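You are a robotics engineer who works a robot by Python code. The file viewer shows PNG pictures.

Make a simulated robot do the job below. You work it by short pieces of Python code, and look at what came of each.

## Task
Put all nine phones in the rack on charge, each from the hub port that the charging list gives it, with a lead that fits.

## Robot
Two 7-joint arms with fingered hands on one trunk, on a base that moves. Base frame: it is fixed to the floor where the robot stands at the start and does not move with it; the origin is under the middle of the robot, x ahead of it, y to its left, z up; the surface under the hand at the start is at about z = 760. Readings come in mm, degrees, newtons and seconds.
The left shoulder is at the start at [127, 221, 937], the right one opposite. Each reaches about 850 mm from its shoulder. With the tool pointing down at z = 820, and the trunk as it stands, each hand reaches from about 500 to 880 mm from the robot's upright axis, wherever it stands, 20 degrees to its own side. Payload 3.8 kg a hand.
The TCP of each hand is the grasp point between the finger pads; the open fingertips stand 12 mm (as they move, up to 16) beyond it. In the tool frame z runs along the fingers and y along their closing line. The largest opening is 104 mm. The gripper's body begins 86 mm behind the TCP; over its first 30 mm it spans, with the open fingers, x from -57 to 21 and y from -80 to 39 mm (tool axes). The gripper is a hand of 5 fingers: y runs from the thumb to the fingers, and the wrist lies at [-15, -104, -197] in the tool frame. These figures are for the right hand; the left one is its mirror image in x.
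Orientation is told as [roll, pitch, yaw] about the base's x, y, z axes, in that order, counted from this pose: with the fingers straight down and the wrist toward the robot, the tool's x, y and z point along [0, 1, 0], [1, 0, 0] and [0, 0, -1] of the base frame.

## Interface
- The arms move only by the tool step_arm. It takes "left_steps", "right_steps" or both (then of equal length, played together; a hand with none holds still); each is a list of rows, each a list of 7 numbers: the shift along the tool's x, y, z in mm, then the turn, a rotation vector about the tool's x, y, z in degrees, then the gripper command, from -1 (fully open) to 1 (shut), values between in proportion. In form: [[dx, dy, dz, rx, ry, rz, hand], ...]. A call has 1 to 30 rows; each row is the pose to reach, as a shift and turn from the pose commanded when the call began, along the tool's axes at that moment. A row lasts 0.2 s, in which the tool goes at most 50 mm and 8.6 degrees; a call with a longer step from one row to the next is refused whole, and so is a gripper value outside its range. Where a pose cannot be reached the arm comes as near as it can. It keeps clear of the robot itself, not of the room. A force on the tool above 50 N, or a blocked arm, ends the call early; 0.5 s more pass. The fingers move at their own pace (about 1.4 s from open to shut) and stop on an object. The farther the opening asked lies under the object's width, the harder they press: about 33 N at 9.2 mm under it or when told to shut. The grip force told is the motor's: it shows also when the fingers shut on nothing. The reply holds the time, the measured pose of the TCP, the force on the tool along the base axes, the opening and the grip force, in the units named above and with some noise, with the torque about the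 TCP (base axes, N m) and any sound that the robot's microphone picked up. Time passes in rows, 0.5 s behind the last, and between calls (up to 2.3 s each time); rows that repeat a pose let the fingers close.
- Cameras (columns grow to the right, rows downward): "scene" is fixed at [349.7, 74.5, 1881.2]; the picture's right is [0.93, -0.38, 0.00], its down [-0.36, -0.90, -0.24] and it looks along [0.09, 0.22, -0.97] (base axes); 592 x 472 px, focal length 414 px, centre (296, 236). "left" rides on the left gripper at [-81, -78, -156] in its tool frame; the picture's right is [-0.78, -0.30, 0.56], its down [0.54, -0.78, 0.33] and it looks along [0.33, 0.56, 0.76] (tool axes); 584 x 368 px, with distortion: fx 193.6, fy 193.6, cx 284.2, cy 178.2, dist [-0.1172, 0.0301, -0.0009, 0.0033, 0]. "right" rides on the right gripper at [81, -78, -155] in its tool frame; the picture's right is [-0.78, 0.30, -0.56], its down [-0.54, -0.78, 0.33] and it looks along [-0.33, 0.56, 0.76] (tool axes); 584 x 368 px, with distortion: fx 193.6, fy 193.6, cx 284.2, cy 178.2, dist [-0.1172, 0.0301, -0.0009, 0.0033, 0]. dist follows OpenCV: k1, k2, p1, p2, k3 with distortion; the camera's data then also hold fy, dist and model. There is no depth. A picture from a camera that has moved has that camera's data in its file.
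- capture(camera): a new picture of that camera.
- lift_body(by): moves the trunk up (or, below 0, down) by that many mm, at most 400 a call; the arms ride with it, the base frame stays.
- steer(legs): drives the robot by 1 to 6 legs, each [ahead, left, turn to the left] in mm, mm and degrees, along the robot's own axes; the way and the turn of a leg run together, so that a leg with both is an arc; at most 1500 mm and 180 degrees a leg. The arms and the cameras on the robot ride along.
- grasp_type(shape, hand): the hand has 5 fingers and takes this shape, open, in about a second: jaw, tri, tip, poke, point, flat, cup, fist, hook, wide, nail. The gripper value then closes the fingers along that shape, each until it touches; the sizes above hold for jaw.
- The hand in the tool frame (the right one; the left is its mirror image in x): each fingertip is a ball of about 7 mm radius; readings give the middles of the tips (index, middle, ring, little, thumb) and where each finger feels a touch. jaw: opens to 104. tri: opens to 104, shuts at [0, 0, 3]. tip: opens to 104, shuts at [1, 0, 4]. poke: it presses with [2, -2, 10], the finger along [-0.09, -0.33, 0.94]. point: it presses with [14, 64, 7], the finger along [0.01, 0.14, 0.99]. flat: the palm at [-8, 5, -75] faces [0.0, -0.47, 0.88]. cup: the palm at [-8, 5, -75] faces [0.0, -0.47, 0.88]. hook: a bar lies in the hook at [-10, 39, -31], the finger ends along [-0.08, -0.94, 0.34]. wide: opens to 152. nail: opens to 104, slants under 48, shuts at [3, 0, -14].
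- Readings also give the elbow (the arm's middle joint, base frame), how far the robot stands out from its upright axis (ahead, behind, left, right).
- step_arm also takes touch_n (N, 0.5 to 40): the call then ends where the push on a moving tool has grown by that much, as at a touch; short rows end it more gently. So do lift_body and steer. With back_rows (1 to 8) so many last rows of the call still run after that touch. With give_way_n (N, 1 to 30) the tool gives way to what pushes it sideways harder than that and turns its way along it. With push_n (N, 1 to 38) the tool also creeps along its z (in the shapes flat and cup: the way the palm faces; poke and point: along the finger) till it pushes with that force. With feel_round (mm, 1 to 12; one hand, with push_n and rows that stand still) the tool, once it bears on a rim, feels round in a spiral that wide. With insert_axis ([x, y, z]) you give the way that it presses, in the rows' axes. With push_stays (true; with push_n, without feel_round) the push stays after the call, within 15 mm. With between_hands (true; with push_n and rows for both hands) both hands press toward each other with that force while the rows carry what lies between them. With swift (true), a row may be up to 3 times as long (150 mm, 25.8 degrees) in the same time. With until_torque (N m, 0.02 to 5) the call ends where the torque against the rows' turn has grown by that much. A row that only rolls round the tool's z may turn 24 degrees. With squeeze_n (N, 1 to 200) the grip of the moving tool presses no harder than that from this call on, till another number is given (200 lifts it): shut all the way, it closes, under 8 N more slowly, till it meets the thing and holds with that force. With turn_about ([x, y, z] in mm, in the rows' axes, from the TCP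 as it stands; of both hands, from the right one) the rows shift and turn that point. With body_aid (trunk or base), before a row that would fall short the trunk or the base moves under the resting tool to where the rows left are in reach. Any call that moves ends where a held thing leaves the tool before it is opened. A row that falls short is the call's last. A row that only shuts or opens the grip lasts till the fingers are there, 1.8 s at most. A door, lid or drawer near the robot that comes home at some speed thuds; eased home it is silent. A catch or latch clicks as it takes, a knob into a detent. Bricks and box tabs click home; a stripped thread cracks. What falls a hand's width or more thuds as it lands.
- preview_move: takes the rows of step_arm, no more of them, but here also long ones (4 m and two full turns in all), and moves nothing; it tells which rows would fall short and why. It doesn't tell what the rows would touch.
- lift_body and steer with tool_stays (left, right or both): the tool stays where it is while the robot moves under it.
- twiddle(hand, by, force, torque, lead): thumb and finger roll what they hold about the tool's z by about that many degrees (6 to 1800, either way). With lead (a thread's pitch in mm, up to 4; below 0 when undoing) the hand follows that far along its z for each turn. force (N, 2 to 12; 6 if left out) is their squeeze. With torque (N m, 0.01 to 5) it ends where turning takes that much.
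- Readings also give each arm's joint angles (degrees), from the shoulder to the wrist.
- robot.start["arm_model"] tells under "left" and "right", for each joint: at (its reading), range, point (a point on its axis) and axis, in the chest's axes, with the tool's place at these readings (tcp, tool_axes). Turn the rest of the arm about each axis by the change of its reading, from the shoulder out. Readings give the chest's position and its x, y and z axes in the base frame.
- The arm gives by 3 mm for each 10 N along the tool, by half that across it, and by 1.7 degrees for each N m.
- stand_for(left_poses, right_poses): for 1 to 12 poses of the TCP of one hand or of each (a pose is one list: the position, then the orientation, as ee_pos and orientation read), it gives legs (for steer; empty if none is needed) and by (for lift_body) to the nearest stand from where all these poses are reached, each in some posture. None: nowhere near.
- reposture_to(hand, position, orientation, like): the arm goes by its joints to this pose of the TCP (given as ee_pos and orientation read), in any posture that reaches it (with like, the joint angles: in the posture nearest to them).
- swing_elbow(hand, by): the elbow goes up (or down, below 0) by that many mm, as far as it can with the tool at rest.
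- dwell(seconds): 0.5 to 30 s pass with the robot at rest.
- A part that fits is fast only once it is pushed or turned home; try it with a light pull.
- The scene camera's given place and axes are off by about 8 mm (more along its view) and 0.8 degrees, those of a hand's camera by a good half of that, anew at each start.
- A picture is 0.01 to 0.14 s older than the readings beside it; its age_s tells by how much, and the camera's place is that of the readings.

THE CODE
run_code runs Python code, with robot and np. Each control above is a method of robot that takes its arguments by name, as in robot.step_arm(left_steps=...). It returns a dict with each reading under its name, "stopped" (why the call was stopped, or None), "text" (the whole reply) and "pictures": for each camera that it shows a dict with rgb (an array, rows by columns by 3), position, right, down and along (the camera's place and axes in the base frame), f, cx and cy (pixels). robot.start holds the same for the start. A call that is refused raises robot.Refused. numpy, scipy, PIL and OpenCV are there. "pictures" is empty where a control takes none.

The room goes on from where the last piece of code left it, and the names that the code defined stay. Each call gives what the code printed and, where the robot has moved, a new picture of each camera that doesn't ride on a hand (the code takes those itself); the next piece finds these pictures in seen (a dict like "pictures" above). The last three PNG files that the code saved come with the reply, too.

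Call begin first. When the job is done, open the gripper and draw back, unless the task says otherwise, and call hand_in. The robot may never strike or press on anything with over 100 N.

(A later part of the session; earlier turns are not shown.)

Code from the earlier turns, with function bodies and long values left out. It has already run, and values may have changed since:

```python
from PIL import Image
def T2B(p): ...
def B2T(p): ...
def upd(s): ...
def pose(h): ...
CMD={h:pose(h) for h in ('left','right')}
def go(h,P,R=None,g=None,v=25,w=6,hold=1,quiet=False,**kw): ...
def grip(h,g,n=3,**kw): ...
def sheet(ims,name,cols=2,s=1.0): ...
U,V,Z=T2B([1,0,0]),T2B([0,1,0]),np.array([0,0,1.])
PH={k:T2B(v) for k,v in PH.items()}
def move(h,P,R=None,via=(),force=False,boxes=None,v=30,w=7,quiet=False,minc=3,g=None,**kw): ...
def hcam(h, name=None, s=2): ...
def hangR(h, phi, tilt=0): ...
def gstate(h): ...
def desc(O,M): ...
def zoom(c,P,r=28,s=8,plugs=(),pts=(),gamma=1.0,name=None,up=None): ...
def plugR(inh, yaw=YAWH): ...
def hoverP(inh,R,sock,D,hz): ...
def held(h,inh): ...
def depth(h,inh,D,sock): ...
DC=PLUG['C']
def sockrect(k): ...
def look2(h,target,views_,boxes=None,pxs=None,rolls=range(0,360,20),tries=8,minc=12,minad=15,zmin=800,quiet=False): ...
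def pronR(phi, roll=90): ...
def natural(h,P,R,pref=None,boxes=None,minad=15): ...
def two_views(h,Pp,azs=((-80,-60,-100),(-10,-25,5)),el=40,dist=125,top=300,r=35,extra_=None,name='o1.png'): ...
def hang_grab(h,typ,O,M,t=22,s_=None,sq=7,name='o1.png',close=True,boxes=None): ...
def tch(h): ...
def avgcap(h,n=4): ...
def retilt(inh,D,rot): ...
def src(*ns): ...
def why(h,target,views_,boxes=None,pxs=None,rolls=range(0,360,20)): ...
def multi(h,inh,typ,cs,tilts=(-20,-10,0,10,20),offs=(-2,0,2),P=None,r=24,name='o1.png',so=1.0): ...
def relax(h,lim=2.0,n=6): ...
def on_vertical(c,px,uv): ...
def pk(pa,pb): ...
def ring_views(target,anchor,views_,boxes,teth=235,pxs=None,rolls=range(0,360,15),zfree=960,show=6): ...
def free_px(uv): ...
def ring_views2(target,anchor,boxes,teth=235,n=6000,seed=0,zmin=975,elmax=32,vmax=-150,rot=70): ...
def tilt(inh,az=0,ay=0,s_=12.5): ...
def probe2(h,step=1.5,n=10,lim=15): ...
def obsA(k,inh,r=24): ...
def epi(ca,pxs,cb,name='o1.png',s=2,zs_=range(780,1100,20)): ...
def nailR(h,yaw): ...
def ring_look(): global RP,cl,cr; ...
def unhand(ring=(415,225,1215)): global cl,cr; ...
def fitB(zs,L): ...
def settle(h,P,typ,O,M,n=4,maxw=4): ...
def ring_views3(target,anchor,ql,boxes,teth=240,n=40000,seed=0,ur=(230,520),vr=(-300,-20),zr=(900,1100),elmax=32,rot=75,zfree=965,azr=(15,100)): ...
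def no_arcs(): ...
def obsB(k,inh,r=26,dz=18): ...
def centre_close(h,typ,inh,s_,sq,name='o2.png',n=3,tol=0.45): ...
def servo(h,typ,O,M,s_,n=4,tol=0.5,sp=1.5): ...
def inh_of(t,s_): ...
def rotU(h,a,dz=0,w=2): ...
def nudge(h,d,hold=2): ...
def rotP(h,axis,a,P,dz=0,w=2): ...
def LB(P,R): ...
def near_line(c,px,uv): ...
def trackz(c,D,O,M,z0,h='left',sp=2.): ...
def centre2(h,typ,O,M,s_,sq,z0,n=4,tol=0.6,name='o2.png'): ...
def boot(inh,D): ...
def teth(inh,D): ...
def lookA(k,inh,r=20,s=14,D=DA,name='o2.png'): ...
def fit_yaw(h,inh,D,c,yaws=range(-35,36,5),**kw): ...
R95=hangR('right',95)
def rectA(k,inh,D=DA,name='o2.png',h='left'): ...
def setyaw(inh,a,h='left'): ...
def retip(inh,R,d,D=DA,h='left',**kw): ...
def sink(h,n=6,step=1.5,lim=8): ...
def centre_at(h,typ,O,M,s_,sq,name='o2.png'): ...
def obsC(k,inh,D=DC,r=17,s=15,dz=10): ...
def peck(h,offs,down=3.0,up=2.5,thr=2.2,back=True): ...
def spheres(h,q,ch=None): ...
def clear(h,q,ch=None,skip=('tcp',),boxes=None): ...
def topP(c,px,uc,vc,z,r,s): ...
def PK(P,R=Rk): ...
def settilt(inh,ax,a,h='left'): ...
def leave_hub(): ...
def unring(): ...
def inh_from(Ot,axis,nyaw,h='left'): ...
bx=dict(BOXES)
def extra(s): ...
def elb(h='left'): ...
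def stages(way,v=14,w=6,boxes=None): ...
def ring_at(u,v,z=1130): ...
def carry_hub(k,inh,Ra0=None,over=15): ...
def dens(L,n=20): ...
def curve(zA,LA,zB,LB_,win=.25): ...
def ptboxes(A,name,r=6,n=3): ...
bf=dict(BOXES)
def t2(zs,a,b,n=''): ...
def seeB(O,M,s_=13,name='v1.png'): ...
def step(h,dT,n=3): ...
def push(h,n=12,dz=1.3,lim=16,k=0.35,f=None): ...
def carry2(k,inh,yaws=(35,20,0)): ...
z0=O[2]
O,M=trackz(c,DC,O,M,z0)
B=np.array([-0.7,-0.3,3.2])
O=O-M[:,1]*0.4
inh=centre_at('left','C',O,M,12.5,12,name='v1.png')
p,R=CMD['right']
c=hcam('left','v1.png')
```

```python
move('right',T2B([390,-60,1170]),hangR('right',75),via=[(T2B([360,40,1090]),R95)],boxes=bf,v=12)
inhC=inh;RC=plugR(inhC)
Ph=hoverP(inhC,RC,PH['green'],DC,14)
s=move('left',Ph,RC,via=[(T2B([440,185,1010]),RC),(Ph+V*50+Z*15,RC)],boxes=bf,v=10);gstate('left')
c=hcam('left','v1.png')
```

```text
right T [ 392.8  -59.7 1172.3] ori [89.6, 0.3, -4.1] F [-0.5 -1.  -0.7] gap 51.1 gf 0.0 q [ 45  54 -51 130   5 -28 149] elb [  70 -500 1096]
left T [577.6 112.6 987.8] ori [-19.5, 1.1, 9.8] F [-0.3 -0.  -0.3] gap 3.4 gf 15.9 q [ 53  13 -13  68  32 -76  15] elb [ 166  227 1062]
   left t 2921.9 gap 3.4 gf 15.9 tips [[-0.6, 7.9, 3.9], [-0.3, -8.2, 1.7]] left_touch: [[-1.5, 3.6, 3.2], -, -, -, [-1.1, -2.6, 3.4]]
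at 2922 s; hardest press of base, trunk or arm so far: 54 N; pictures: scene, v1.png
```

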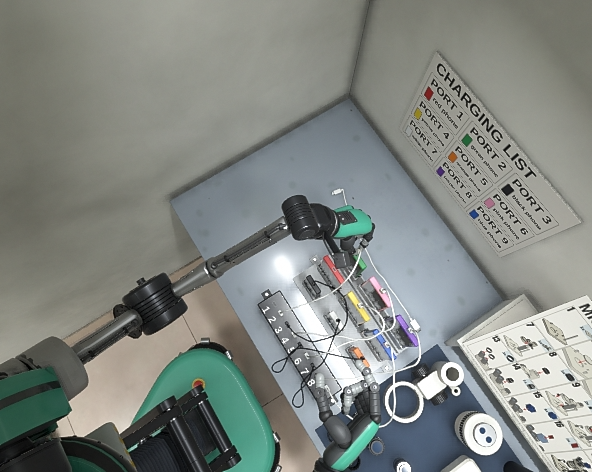

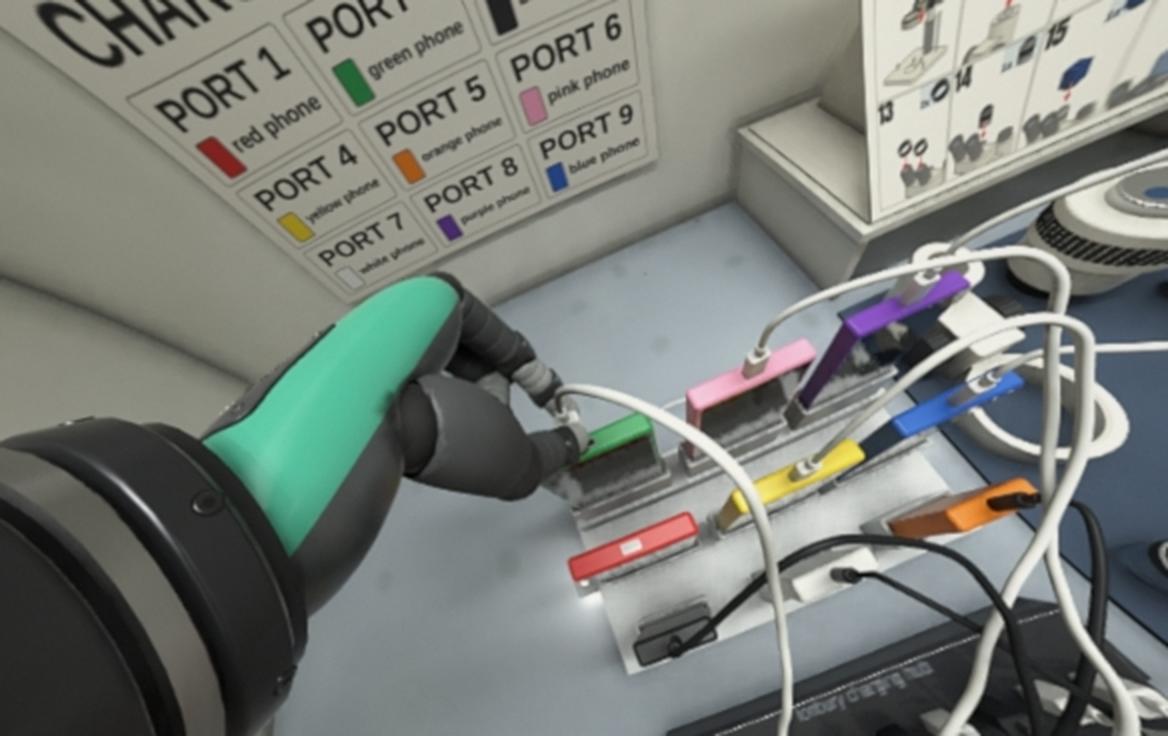

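```python
bx['arc2']=([360,30,830],[580,115,1085])
bv=dict(bx)
c2=look2('right',PH['green']+Z*18,[(a,e,d) for d in (210,240,270) for e in (33,40) for a in (75,65,85)],boxes=bv,minc=8)
if c2 is not None: c,c2=obsC('green',inhC);sheet([Image.open('o1.png')],'v1.png',1)
```

```text
right T [ 691.    -2.2 1097.7] ori [-38.5, -27.1, 83.3] F [-1.1 -0.4 -0.4] gap 51.1 gf 0.2 q [  96   -4 -117   20   -2   21   79] elb [ 222 -231 1223]
   view (65, 40, 240, (100, 100))
  tip [ 0.8 -0.5 14.3]
at 2927 s; hardest press of base, trunk or arm so far: 54 N; pictures: scene, o1.png, v1.png
```

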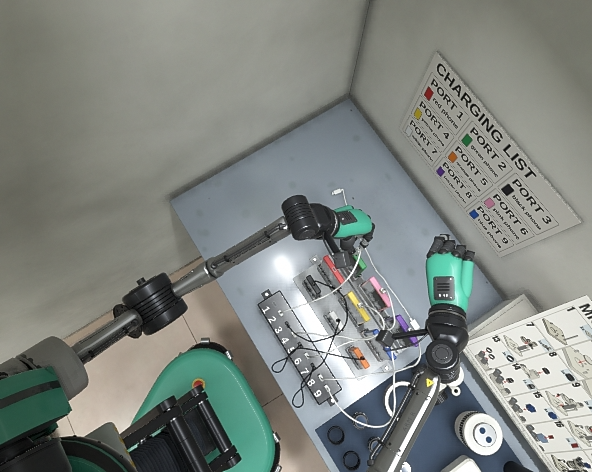

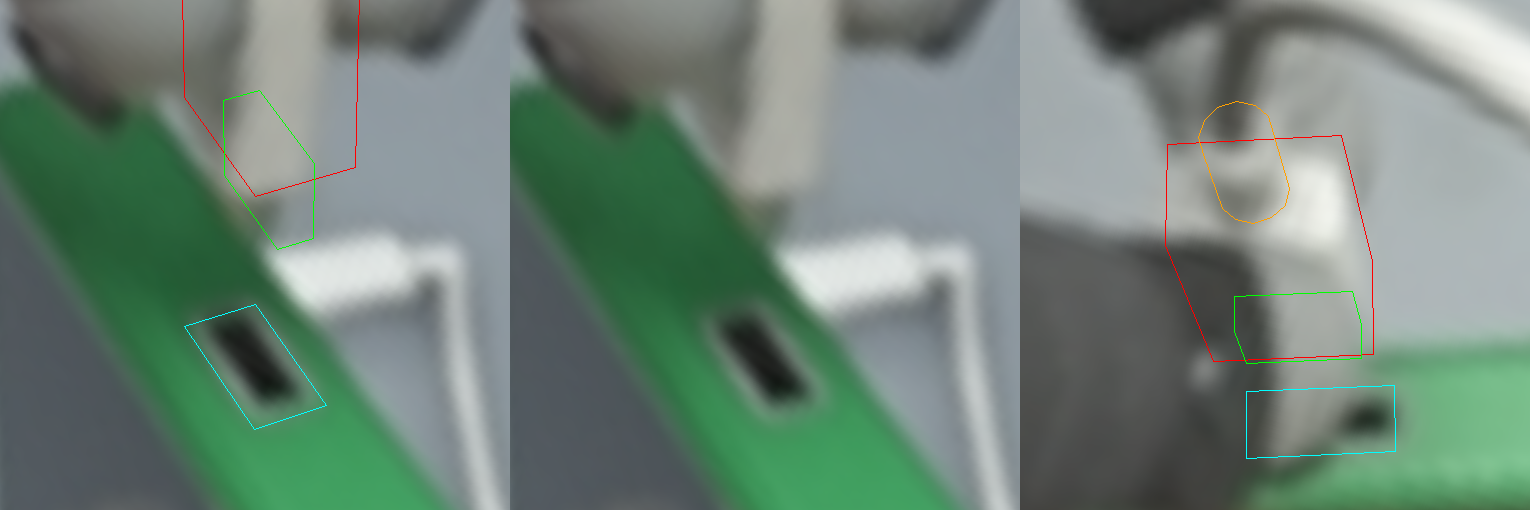

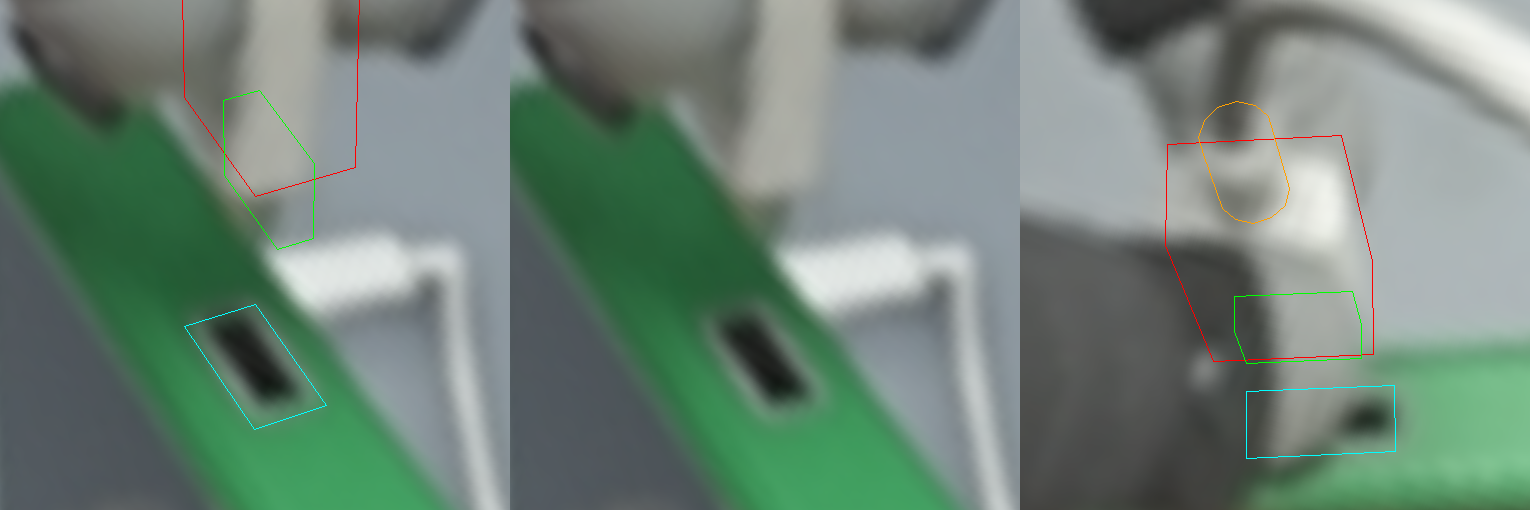

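```python
inh2=multi('left',inhC,'C',[c,c2],tilts=(-10,-5,0,5,10),offs=(-1.5,0,1.5),r=20,name='v1.png');print(B2T(PH['green']).round(1))
```

```text
q 4.45 0 1.5 O [576.5 111.  971.1] axis [-0.062 -0.04  -0.997] nyaw -13.8
  q 4.45 -5 1.5 O [576.5 110.9 971.2] axis [-0.06  -0.045 -0.997] nyaw -13.6
  q 4.44 -5 -1.5 O [576.5 110.7 971.2] axis [-0.064 -0.049 -0.997] nyaw -14.6
  q 4.44 0 0 O [576.4 110.7 971.2] axis [-0.066 -0.048 -0.997] nyaw -15.0
  q 4.44 -5 0 O [576.5 110.8 971.2] axis [-0.063 -0.045 -0.997] nyaw -13.7
[576.6 110.8 951.5]
at 2927 s; hardest press of base, trunk or arm so far: 54 N; pictures: v1.png
```

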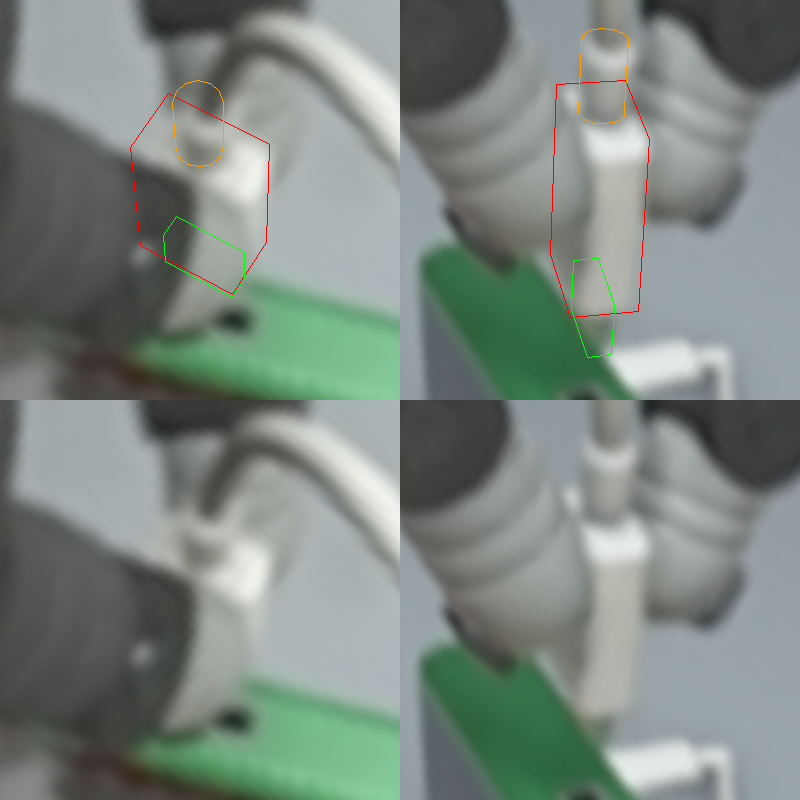

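```python
inhC=setyaw(inh2,2.5);RC=plugR(inhC)
move('left',hoverP(inhC,RC,PH['green'],DC,4),RC,boxes=bf,v=2,w=2,minc=0);upd(robot.dwell(seconds=1))
c,c2=obsC('green',inhC);sheet([Image.open('o1.png')],'v1.png',1)
inh2=multi('left',inhC,'C',[c,c2],tilts=(-4,0,4),offs=(-1,0,1),r=20,name='v2.png')
```

```text
left T [577.4 110.6 979.2] ori [-17.0, -2.3, 20.7] F [ 0.4  0.1 -0.4] gap 3.4 gf 15.7 q [ 48  12 -15  76  19 -74  28] elb [ 152  217 1040]
  tip [ 0.8 -0.9  5.1]
  q 4.5 0 1 O [576.8 109.6 963.2] axis [-0.023  0.019 -1.   ] nyaw -1.0
  q 4.49 -4 -1 O [576.8 109.6 962.2] axis [-0.045 -0.002 -0.999] nyaw -1.4
  q 4.48 0 0 O [576.6 109.4 962.9] axis [-0.042 -0.001 -0.999] nyaw -1.8
  q 4.47 0 -1 O [577.1 110.  961.7] axis [-0.038  0.019 -0.999] nyaw 1.8
  q 4.47 4 -1 O [576.6 109.7 962.6] axis [-0.046  0.02  -0.999] nyaw -0.3
at 2929 s; hardest press of base, trunk or arm so far: 54 N; pictures: scene, o1.png, v1.png, v2.png
```

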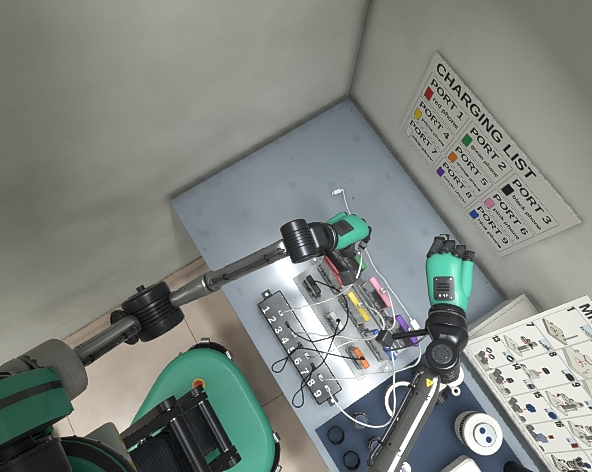

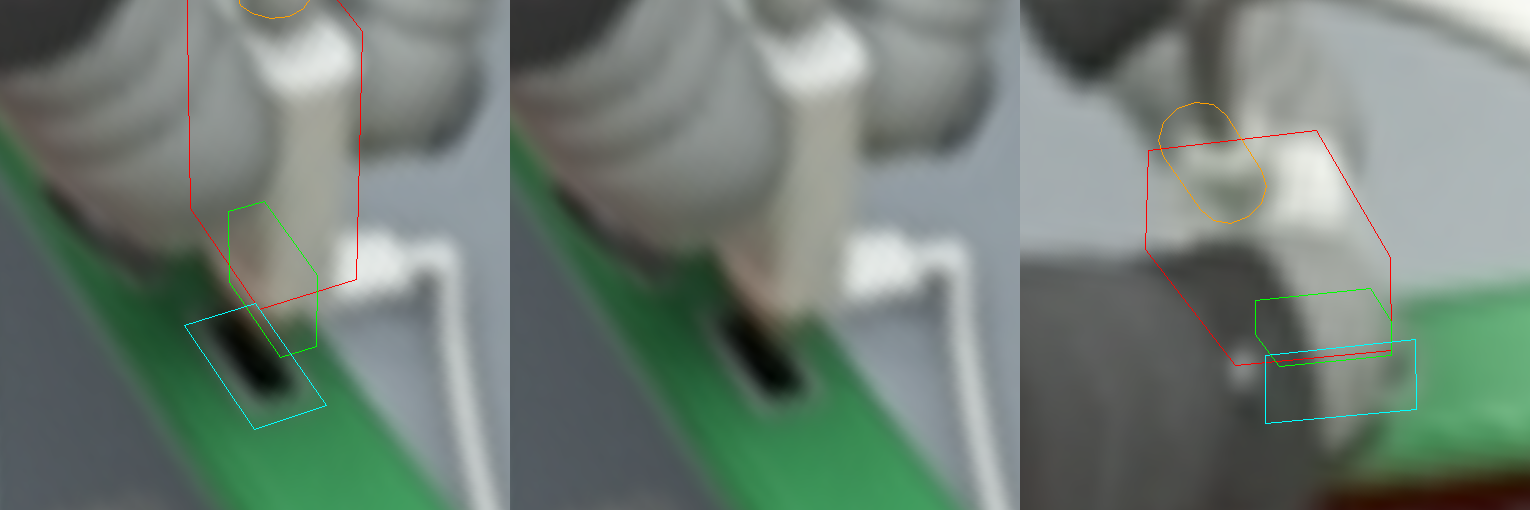

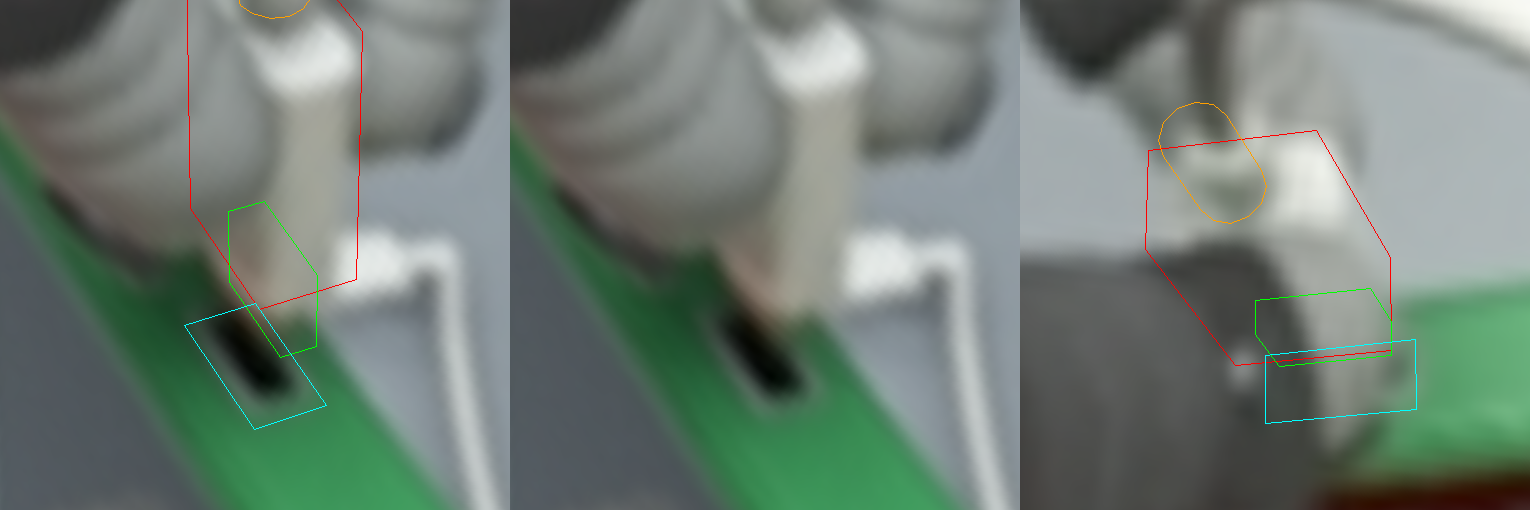

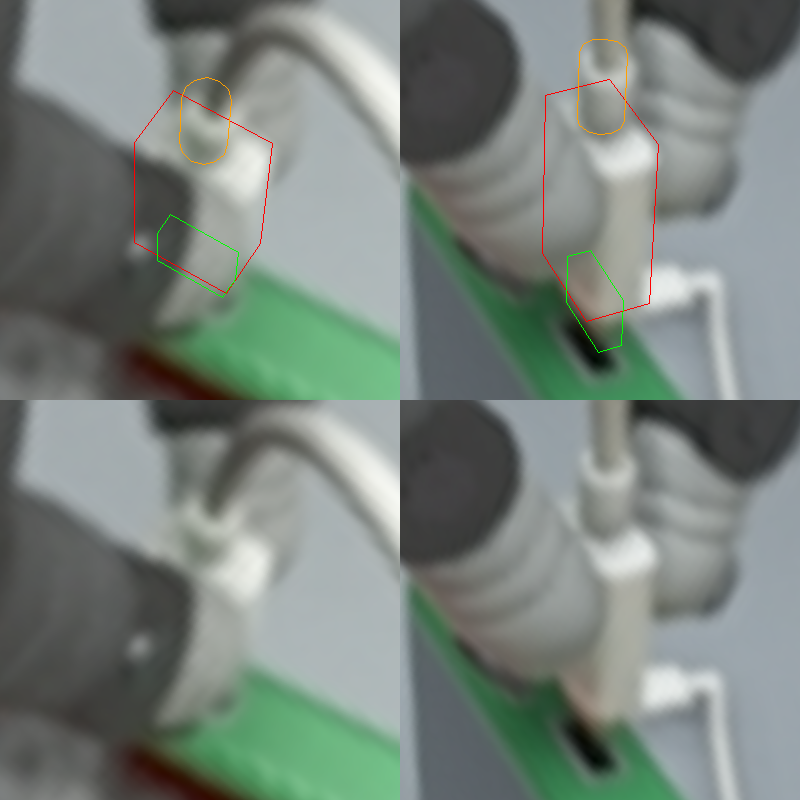

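```python
inhC=inh2
go('left',CMD['left'][0]+T2B([0,1.2,-1]),v=1,quiet=True)
s=go('left',CMD['left'][0]-Z*10,v=0.8,touch_n=3)
for k in range(2): step('left',[0,0,-1.2])
c,c2=obsC('green',inhC)
```

```text
>> stopped in row 8 (left hand): touch
left T [576.3 113.  975.1] ori [-17.0, -2.3, 20.8] F [0.3 0.  1.5] gap 3.3 gf 16.5 q [ 48  12 -15  76  20 -73  28] elb [ 150  222 1039]
   [ 0.   0.  -1.2] ball [576.7 111.9 971.7] F [-0.1 -0.2  3. ] tips [-0.6  7.9  3.9] [-0.3 -8.2  1.7]
   [ 0.   0.  -1.2] ball [576.8 111.7 971.5] F [-0.1 -0.4  3.7] tips [-0.6  7.9  3.9] [-0.3 -8.2  1.7]
  tip [-0.9  0.7  0.7]
at 2933 s; hardest press of base, trunk or arm so far: 54 N; pictures: scene, o1.png
```

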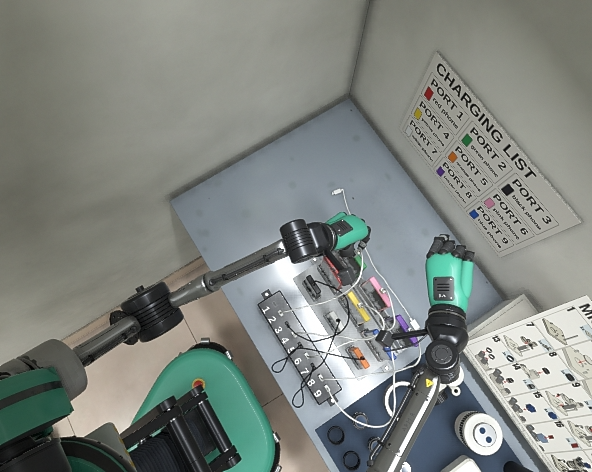

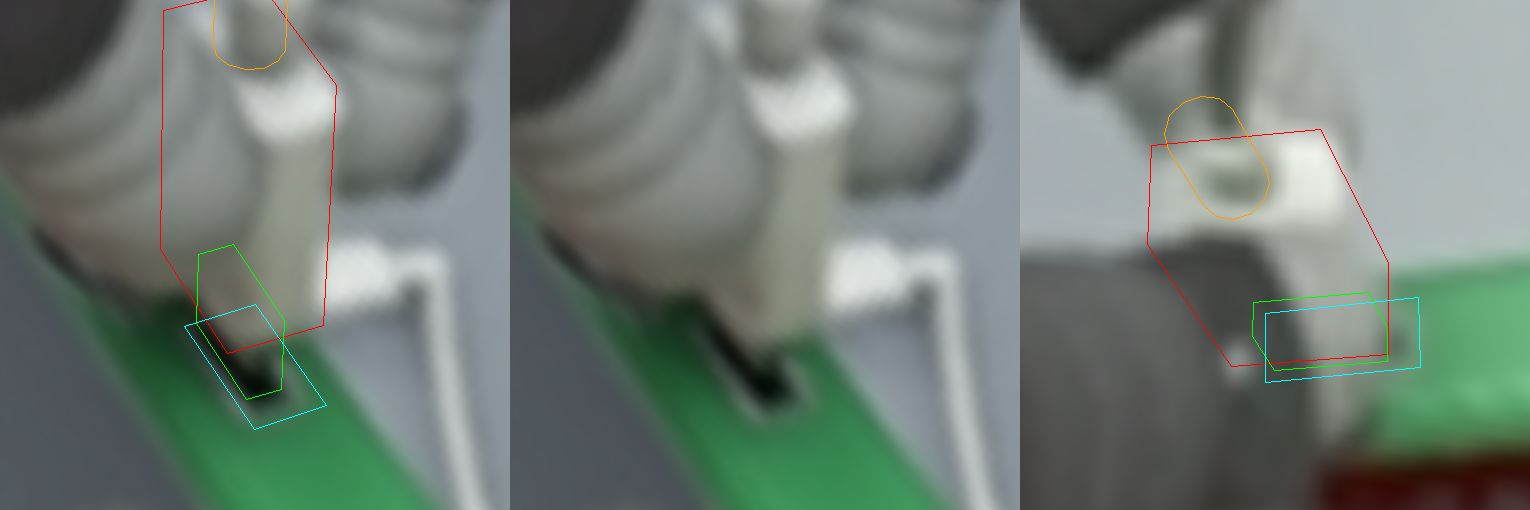

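```python
p,R=CMD['left'];CMD['left']=(p+Z*2.4,R)
r=peck('left',[(0,-1.6),(0,-2.4),(-0.7,-1.8),(0.7,-1.8)],thr=2.6);print(r)
c,c2=obsC('green',inhC)
```

```text
(0, -1.6) ball [577.2 109.6 971.4] F [-0.2 -1.   7.7] skew 0.3
   (0, -2.4) ball [576.6 107.9 970. ] F [-0.5 -0.7  6.8] skew 0.3
   (-0.7, -1.8) ball [576.4 108.5 970.7] F [ 0.6 -1.1  6.6] skew -0.4
   (0.7, -1.8) ball [579.4 108.1 970.5] F [-0.2 -1.   6.6] skew 0.4
False
  tip [ 1.8 -2.9 -0.3]
at 2945 s; hardest press of base, trunk or arm so far: 54 N; pictures: scene, o1.png
```

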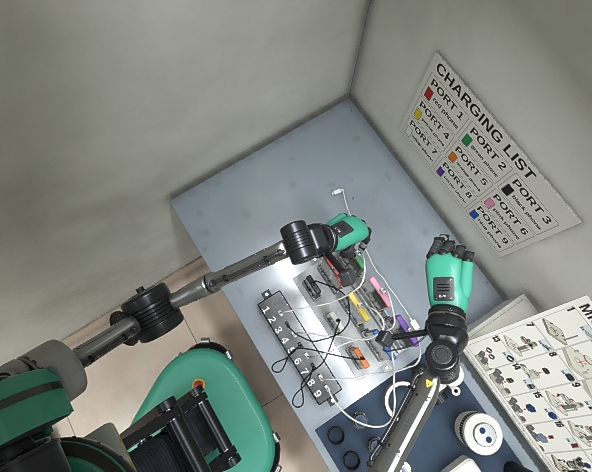

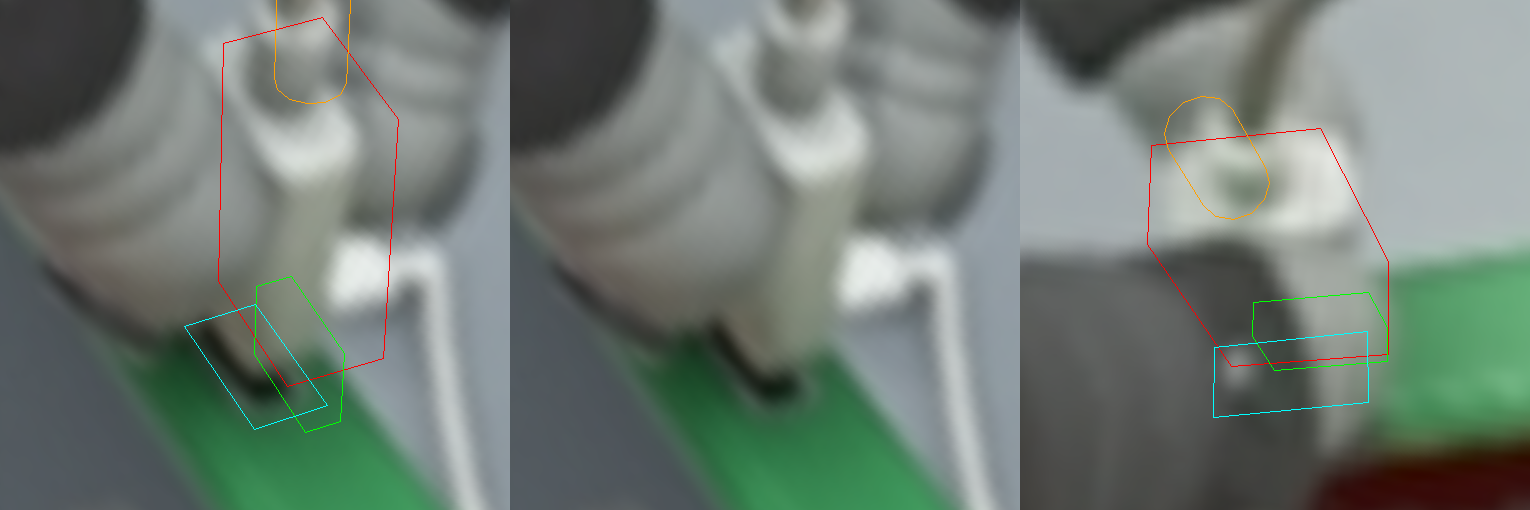

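```python
go('left',CMD['left'][0]+T2B([-0.7,0.8,11]),v=2,quiet=True);upd(robot.dwell(seconds=1))
c,c2=obsC('green',inhC)
inh2=multi('left',inhC,'C',[c,c2],tilts=(-12,-8,-4,0,4,8,12),offs=(-1,0,1),r=20,name='v2.png');gstate('left')
```

```text
tip [-0.8  0.3  5.5]
  q 4.53 4 0 O [576.5 111.1 962.9] axis [-0.014  0.025 -1.   ] nyaw -3.8
  q 4.53 8 1 O [576.2 111.1 963.1] axis [-0.023  0.025 -0.999] nyaw -2.2
  q 4.53 4 1 O [576.4 111.2 962.9] axis [-0.02   0.035 -0.999] nyaw -3.0
  q 4.53 0 1 O [576.3 111.  963. ] axis [-0.021  0.02  -1.   ] nyaw -2.5
  q 4.52 0 -1 O [576.5 111.2 962.9] axis [-0.014  0.04  -0.999] nyaw -3.8
   left t 2947.7 gap 3.9 gf 16.0 tips [[-0.9, 7.3, 4.3], [-0.3, -8.3, 2.6]] left_touch: [[-1.4, 2.3, 4.1], -, -, -, [-0.5, -2.5, 2.5]]
at 2948 s; hardest press of base, trunk or arm so far: 54 N; pictures: scene, o1.png, v2.png
```

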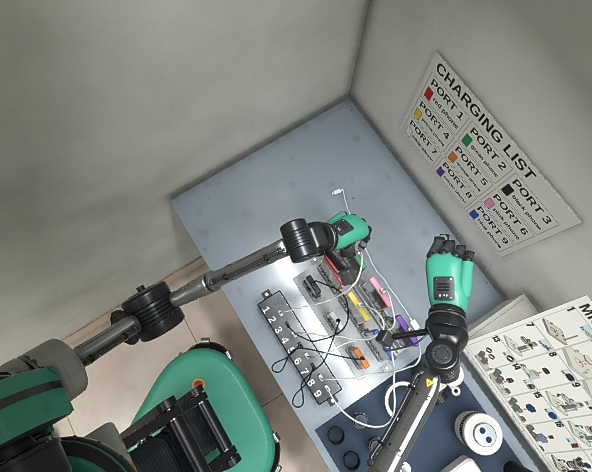

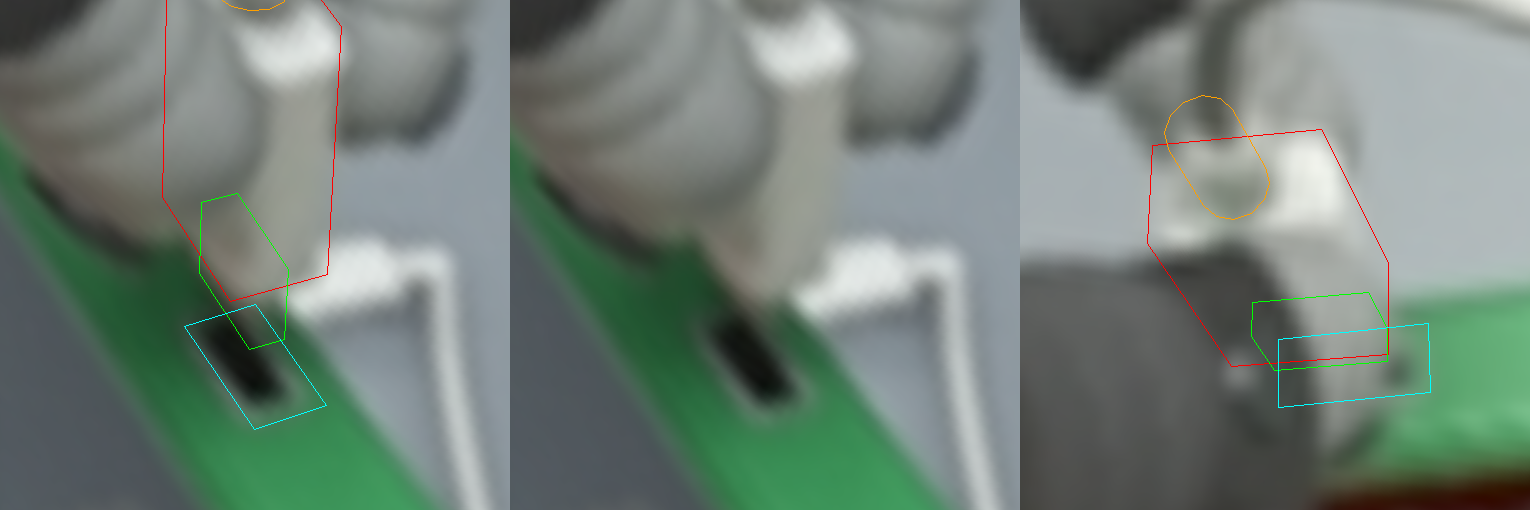

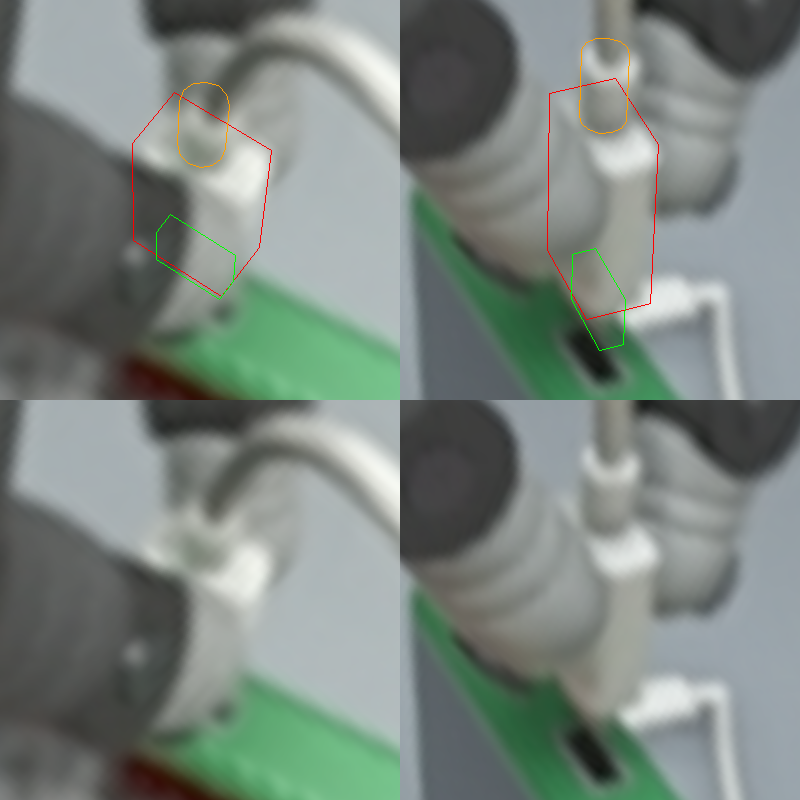

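```python
inhC=inh2;inhC2=setyaw(inhC,0);RC=plugR(inhC2)
retip(inhC,RC,[-0.2,-0.9,-3.5],D=DC);upd(robot.dwell(seconds=0.5));print(depth('left',inhC,DC,PH['green']))
p,R=CMD['left'];CMD['left']=(p-Z*1.5,R)
r=peck('left',[(0,0),(0,-0.9),(-0.7,0),(0.7,0),(0,0.9)],down=2.5,up=4,thr=1.8);print(r)
c,c2=obsC('green',inhC)
```

```text
[ 0.1 -1.2  2.6]
   (0, 0) ball [577.2 109.6 971.1] F [ 0.  -0.4  2.1] skew 0.6
   (0, -0.9) ball [577.3 110.  971. ] F [-0.6 -0.4  2.5] skew 1.3
   (-0.7, 0) ball [576.4 110.4 970.3] F [-0.1 -0.1  2.3] skew 1.3
   (0.7, 0) ball [577.7 110.3 971.4] F [-0.6 -0.1  2.4] skew 1.3
   (0, 0.9) ball [576.8 111.9 971.9] F [ 0.1 -0.5  2.6] skew 1.3
   (0, 0) ball [576.9 110.9 972.3] F [-0.2 -0.8  2.6] skew 0.7
False
  tip [ 0.1 -0.5  1.1]
at 2967 s; hardest press of base, trunk or arm so far: 54 N; pictures: scene, o1.png
```

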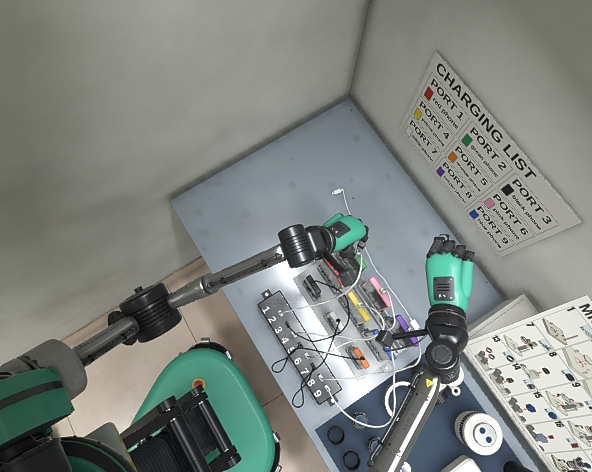

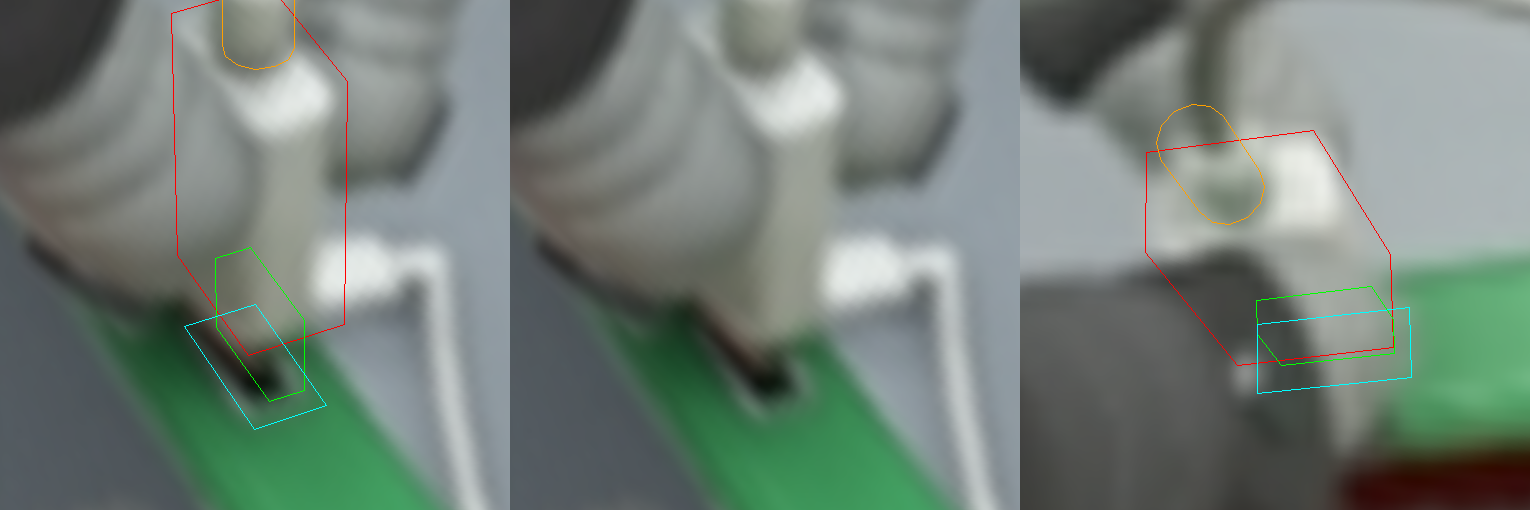

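```python
r=push('left',9,1.3,13.5,f=np.array([-0.2,-0.8,0]));print(r);gstate('left')
c,c2=obsC('green',inhC)
```

```text
[-0.  -0.3 -1.3] ball [576.9 110.5 972. ] F [-0.5 -0.6  3.6] tips [-0.9  7.3  4.3] [-0.2 -8.2  2.5]
   [-0.  -0.2 -1.3] ball [577.2 109.9 972. ] F [-0.2 -0.5  3.9] tips [-0.9  7.3  4.3] [-0.2 -8.2  2.5]
   [-0.  -0.  -1.3] ball [576.8 109.5 970.6] F [ 0.  -1.1  5.9] tips [-0.9  7.3  4.3] [-0.2 -8.2  2.5]
   [ 0.  -0.4 -1.3] ball [576.7 109.3 970.5] F [-0.7 -1.3  7.2] tips [-0.9  7.3  4.3] [-0.2 -8.2  2.5]
   [-0.2 -0.4 -1.3] ball [577.3 108.9 970.5] F [ 0.3 -1.7  7.9] tips [-0.9  7.3  4.3] [-0.2 -8.2  2.5]
   [ 0.  -0.6 -1.3] ball [576.7 107.4 968.9] F [-0.1 -1.8  9.5] tips [-0.9  7.3  4.3] [-0.2 -8.2  2.5]
   [-0.  -0.6 -1.3] ball [576.8 107.5 969.5] F [-0.5 -1.9  9.7] tips [-0.9  7.3  4.3] [-0.2 -8.2  2.5]
   [-0.  -0.6 -1.3] ball [576.8 106.  967.8] F [ 0.1 -2.8 10. ] tips [-0.9  7.3  4.3] [-0.2 -8.2  2.5]
   [ 0.  -0.6 -1.3] ball [576.7 105.5 966.7] F [-0.1 -3.5  9.5] tips [-0.9  7.3  4.3] [-0.2 -8.2  2.5]
False
   left t 2973.8 gap 3.3 gf 15.7 tips [[-0.9, 7.3, 4.3], [-0.2, -8.2, 2.5]] left_touch: [[-0.8, 3.5, 2.8], -, -, -, [-0.9, -2.8, 2.9]]
  tip [ 0.1 -5.9 -4.5]
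at 2974 s; hardest press of base, trunk or arm so far: 54 N; pictures: scene, o1.png
```

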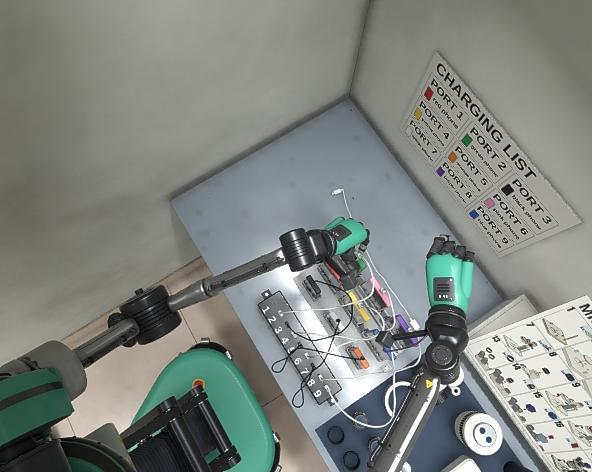

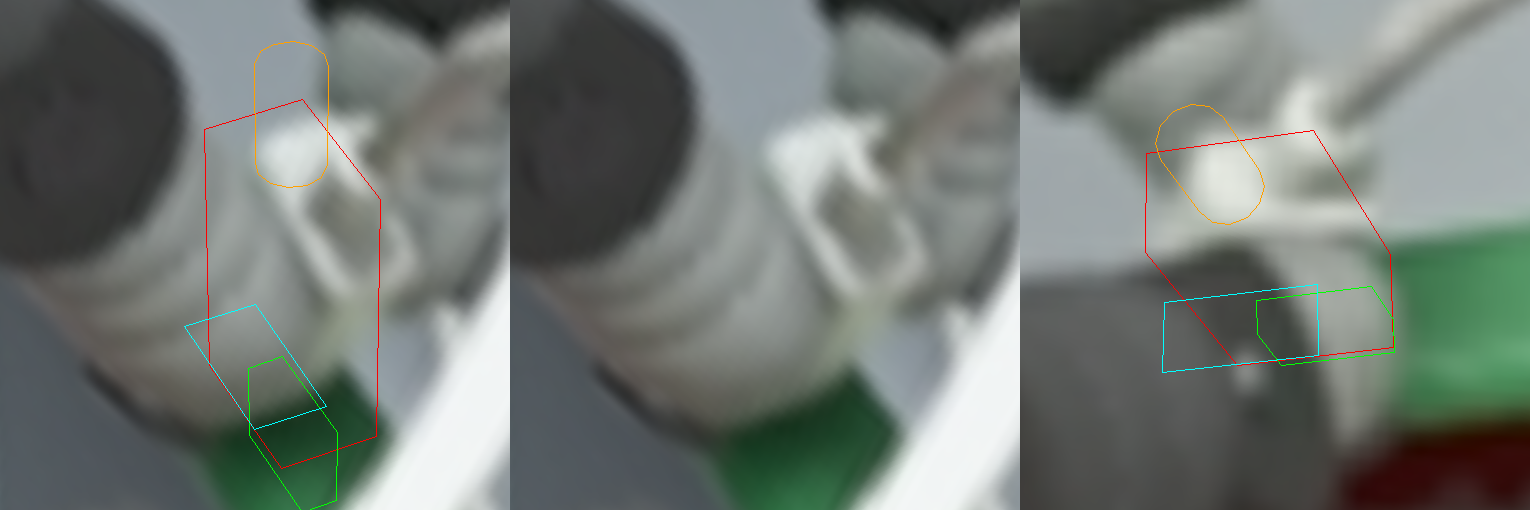

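```python
step('left',[0,0.5,3])
for k in range(4): step('left',[0,1.1,0.9])
c,c2=obsC('green',inhC);gstate('left')
```

```text
[0.  0.5 3. ] ball [576.4 105.5 967. ] F [ 0.7 -2.9  7.3] tips [-0.9  7.3  4.3] [-0.2 -8.2  2.5]
   [0.  1.1 0.9] ball [576.7 106.4 967.3] F [ 0.4 -3.5  6.1] tips [-0.9  7.3  4.3] [-0.2 -8.2  2.5]
   [0.  1.1 0.9] ball [576.2 106.9 967.5] F [ 0.6 -3.1  6.3] tips [-0.9  7.3  4.3] [-0.2 -8.2  2.5]
   [0.  1.1 0.9] ball [576.9 109.3 968.4] F [ 0.4 -3.4  5.8] tips [-0.9  7.3  4.3] [-0.2 -8.2  2.5]
   [0.  1.1 0.9] ball [575.9 109.6 968.3] F [ 0.4 -2.9  4.8] tips [-0.9  7.3  4.3] [-0.2 -8.2  2.5]
  tip [-0.8 -1.9 -2.9]
   left t 2977.4 gap 3.3 gf 16.3 tips [[-0.9, 7.3, 4.3], [-0.2, -8.2, 2.5]] left_touch: [[-0.8, 3.1, 2.9], -, -, -, [-0.7, -3.2, 3.3]]
at 2978 s; hardest press of base, trunk or arm so far: 54 N; pictures: scene, o1.png
```

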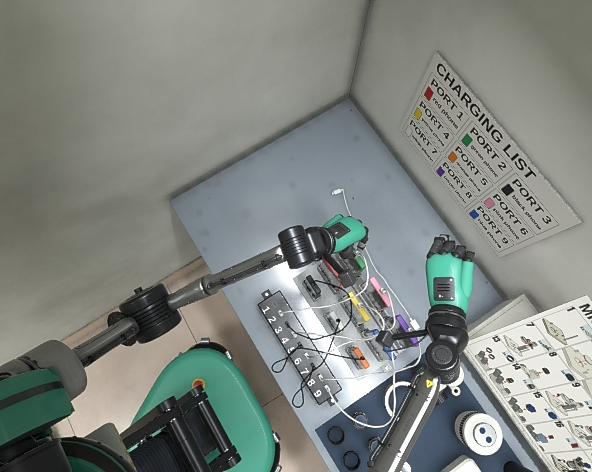

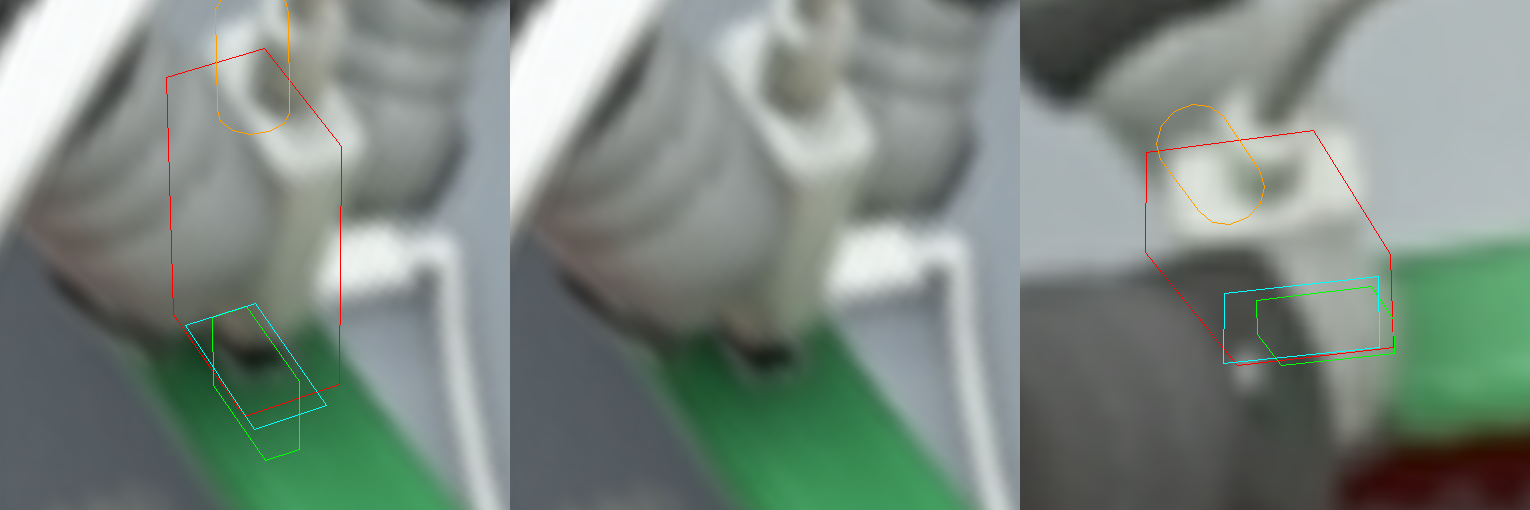

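```python
go('left',CMD['left'][0]+T2B([0,0,12]),v=1.5,quiet=True);upd(robot.dwell(seconds=1.5))
c,c2=obsC('green',inhC)
inh2=multi('left',inhC,'C',[c,c2],tilts=(-24,-16,-8,0,8,16,24),offs=(-1,0,1),r=20,name='v2.png');gstate('left')
sheet([zoom(c2,PH['green']-Z*30,100,3.5,pts=[sockrect('green')]),zoom(c,PH['green']-Z*30,100,3.5,pts=[sockrect('green')],up=U)],'v1.png')
```

```text
tip [-0.2  0.8  5.7]
  q 4.68 0 -1 O [576.3 112.3 966.4] axis [ 0.046  0.179 -0.983] nyaw 2.6
  q 4.53 8 0 O [576.8 113.2 966.1] axis [ 0.065  0.243 -0.968] nyaw -0.0
  q 4.43 24 1 O [573.5 114.9 966.6] axis [-0.159  0.309 -0.938] nyaw 9.8
  q 4.34 16 -1 O [575.1 115.7 965.8] axis [-0.08   0.329 -0.941] nyaw 15.5
  q 4.33 24 -1 O [575.3 115.9 965.6] axis [-0.078  0.335 -0.939] nyaw 16.2
   left t 2981.1 gap 3.2 gf 15.6 tips [[-0.5, 6.7, 3.8], [0.0, -8.1, 1.8]] left_touch: [[-1.0, 4.3, 2.5], -, -, -, [0.3, -3.4, 3.1]]
at 2981 s; hardest press of base, trunk or arm so far: 54 N; pictures: scene, o1.png, v2.png, v1.png
```

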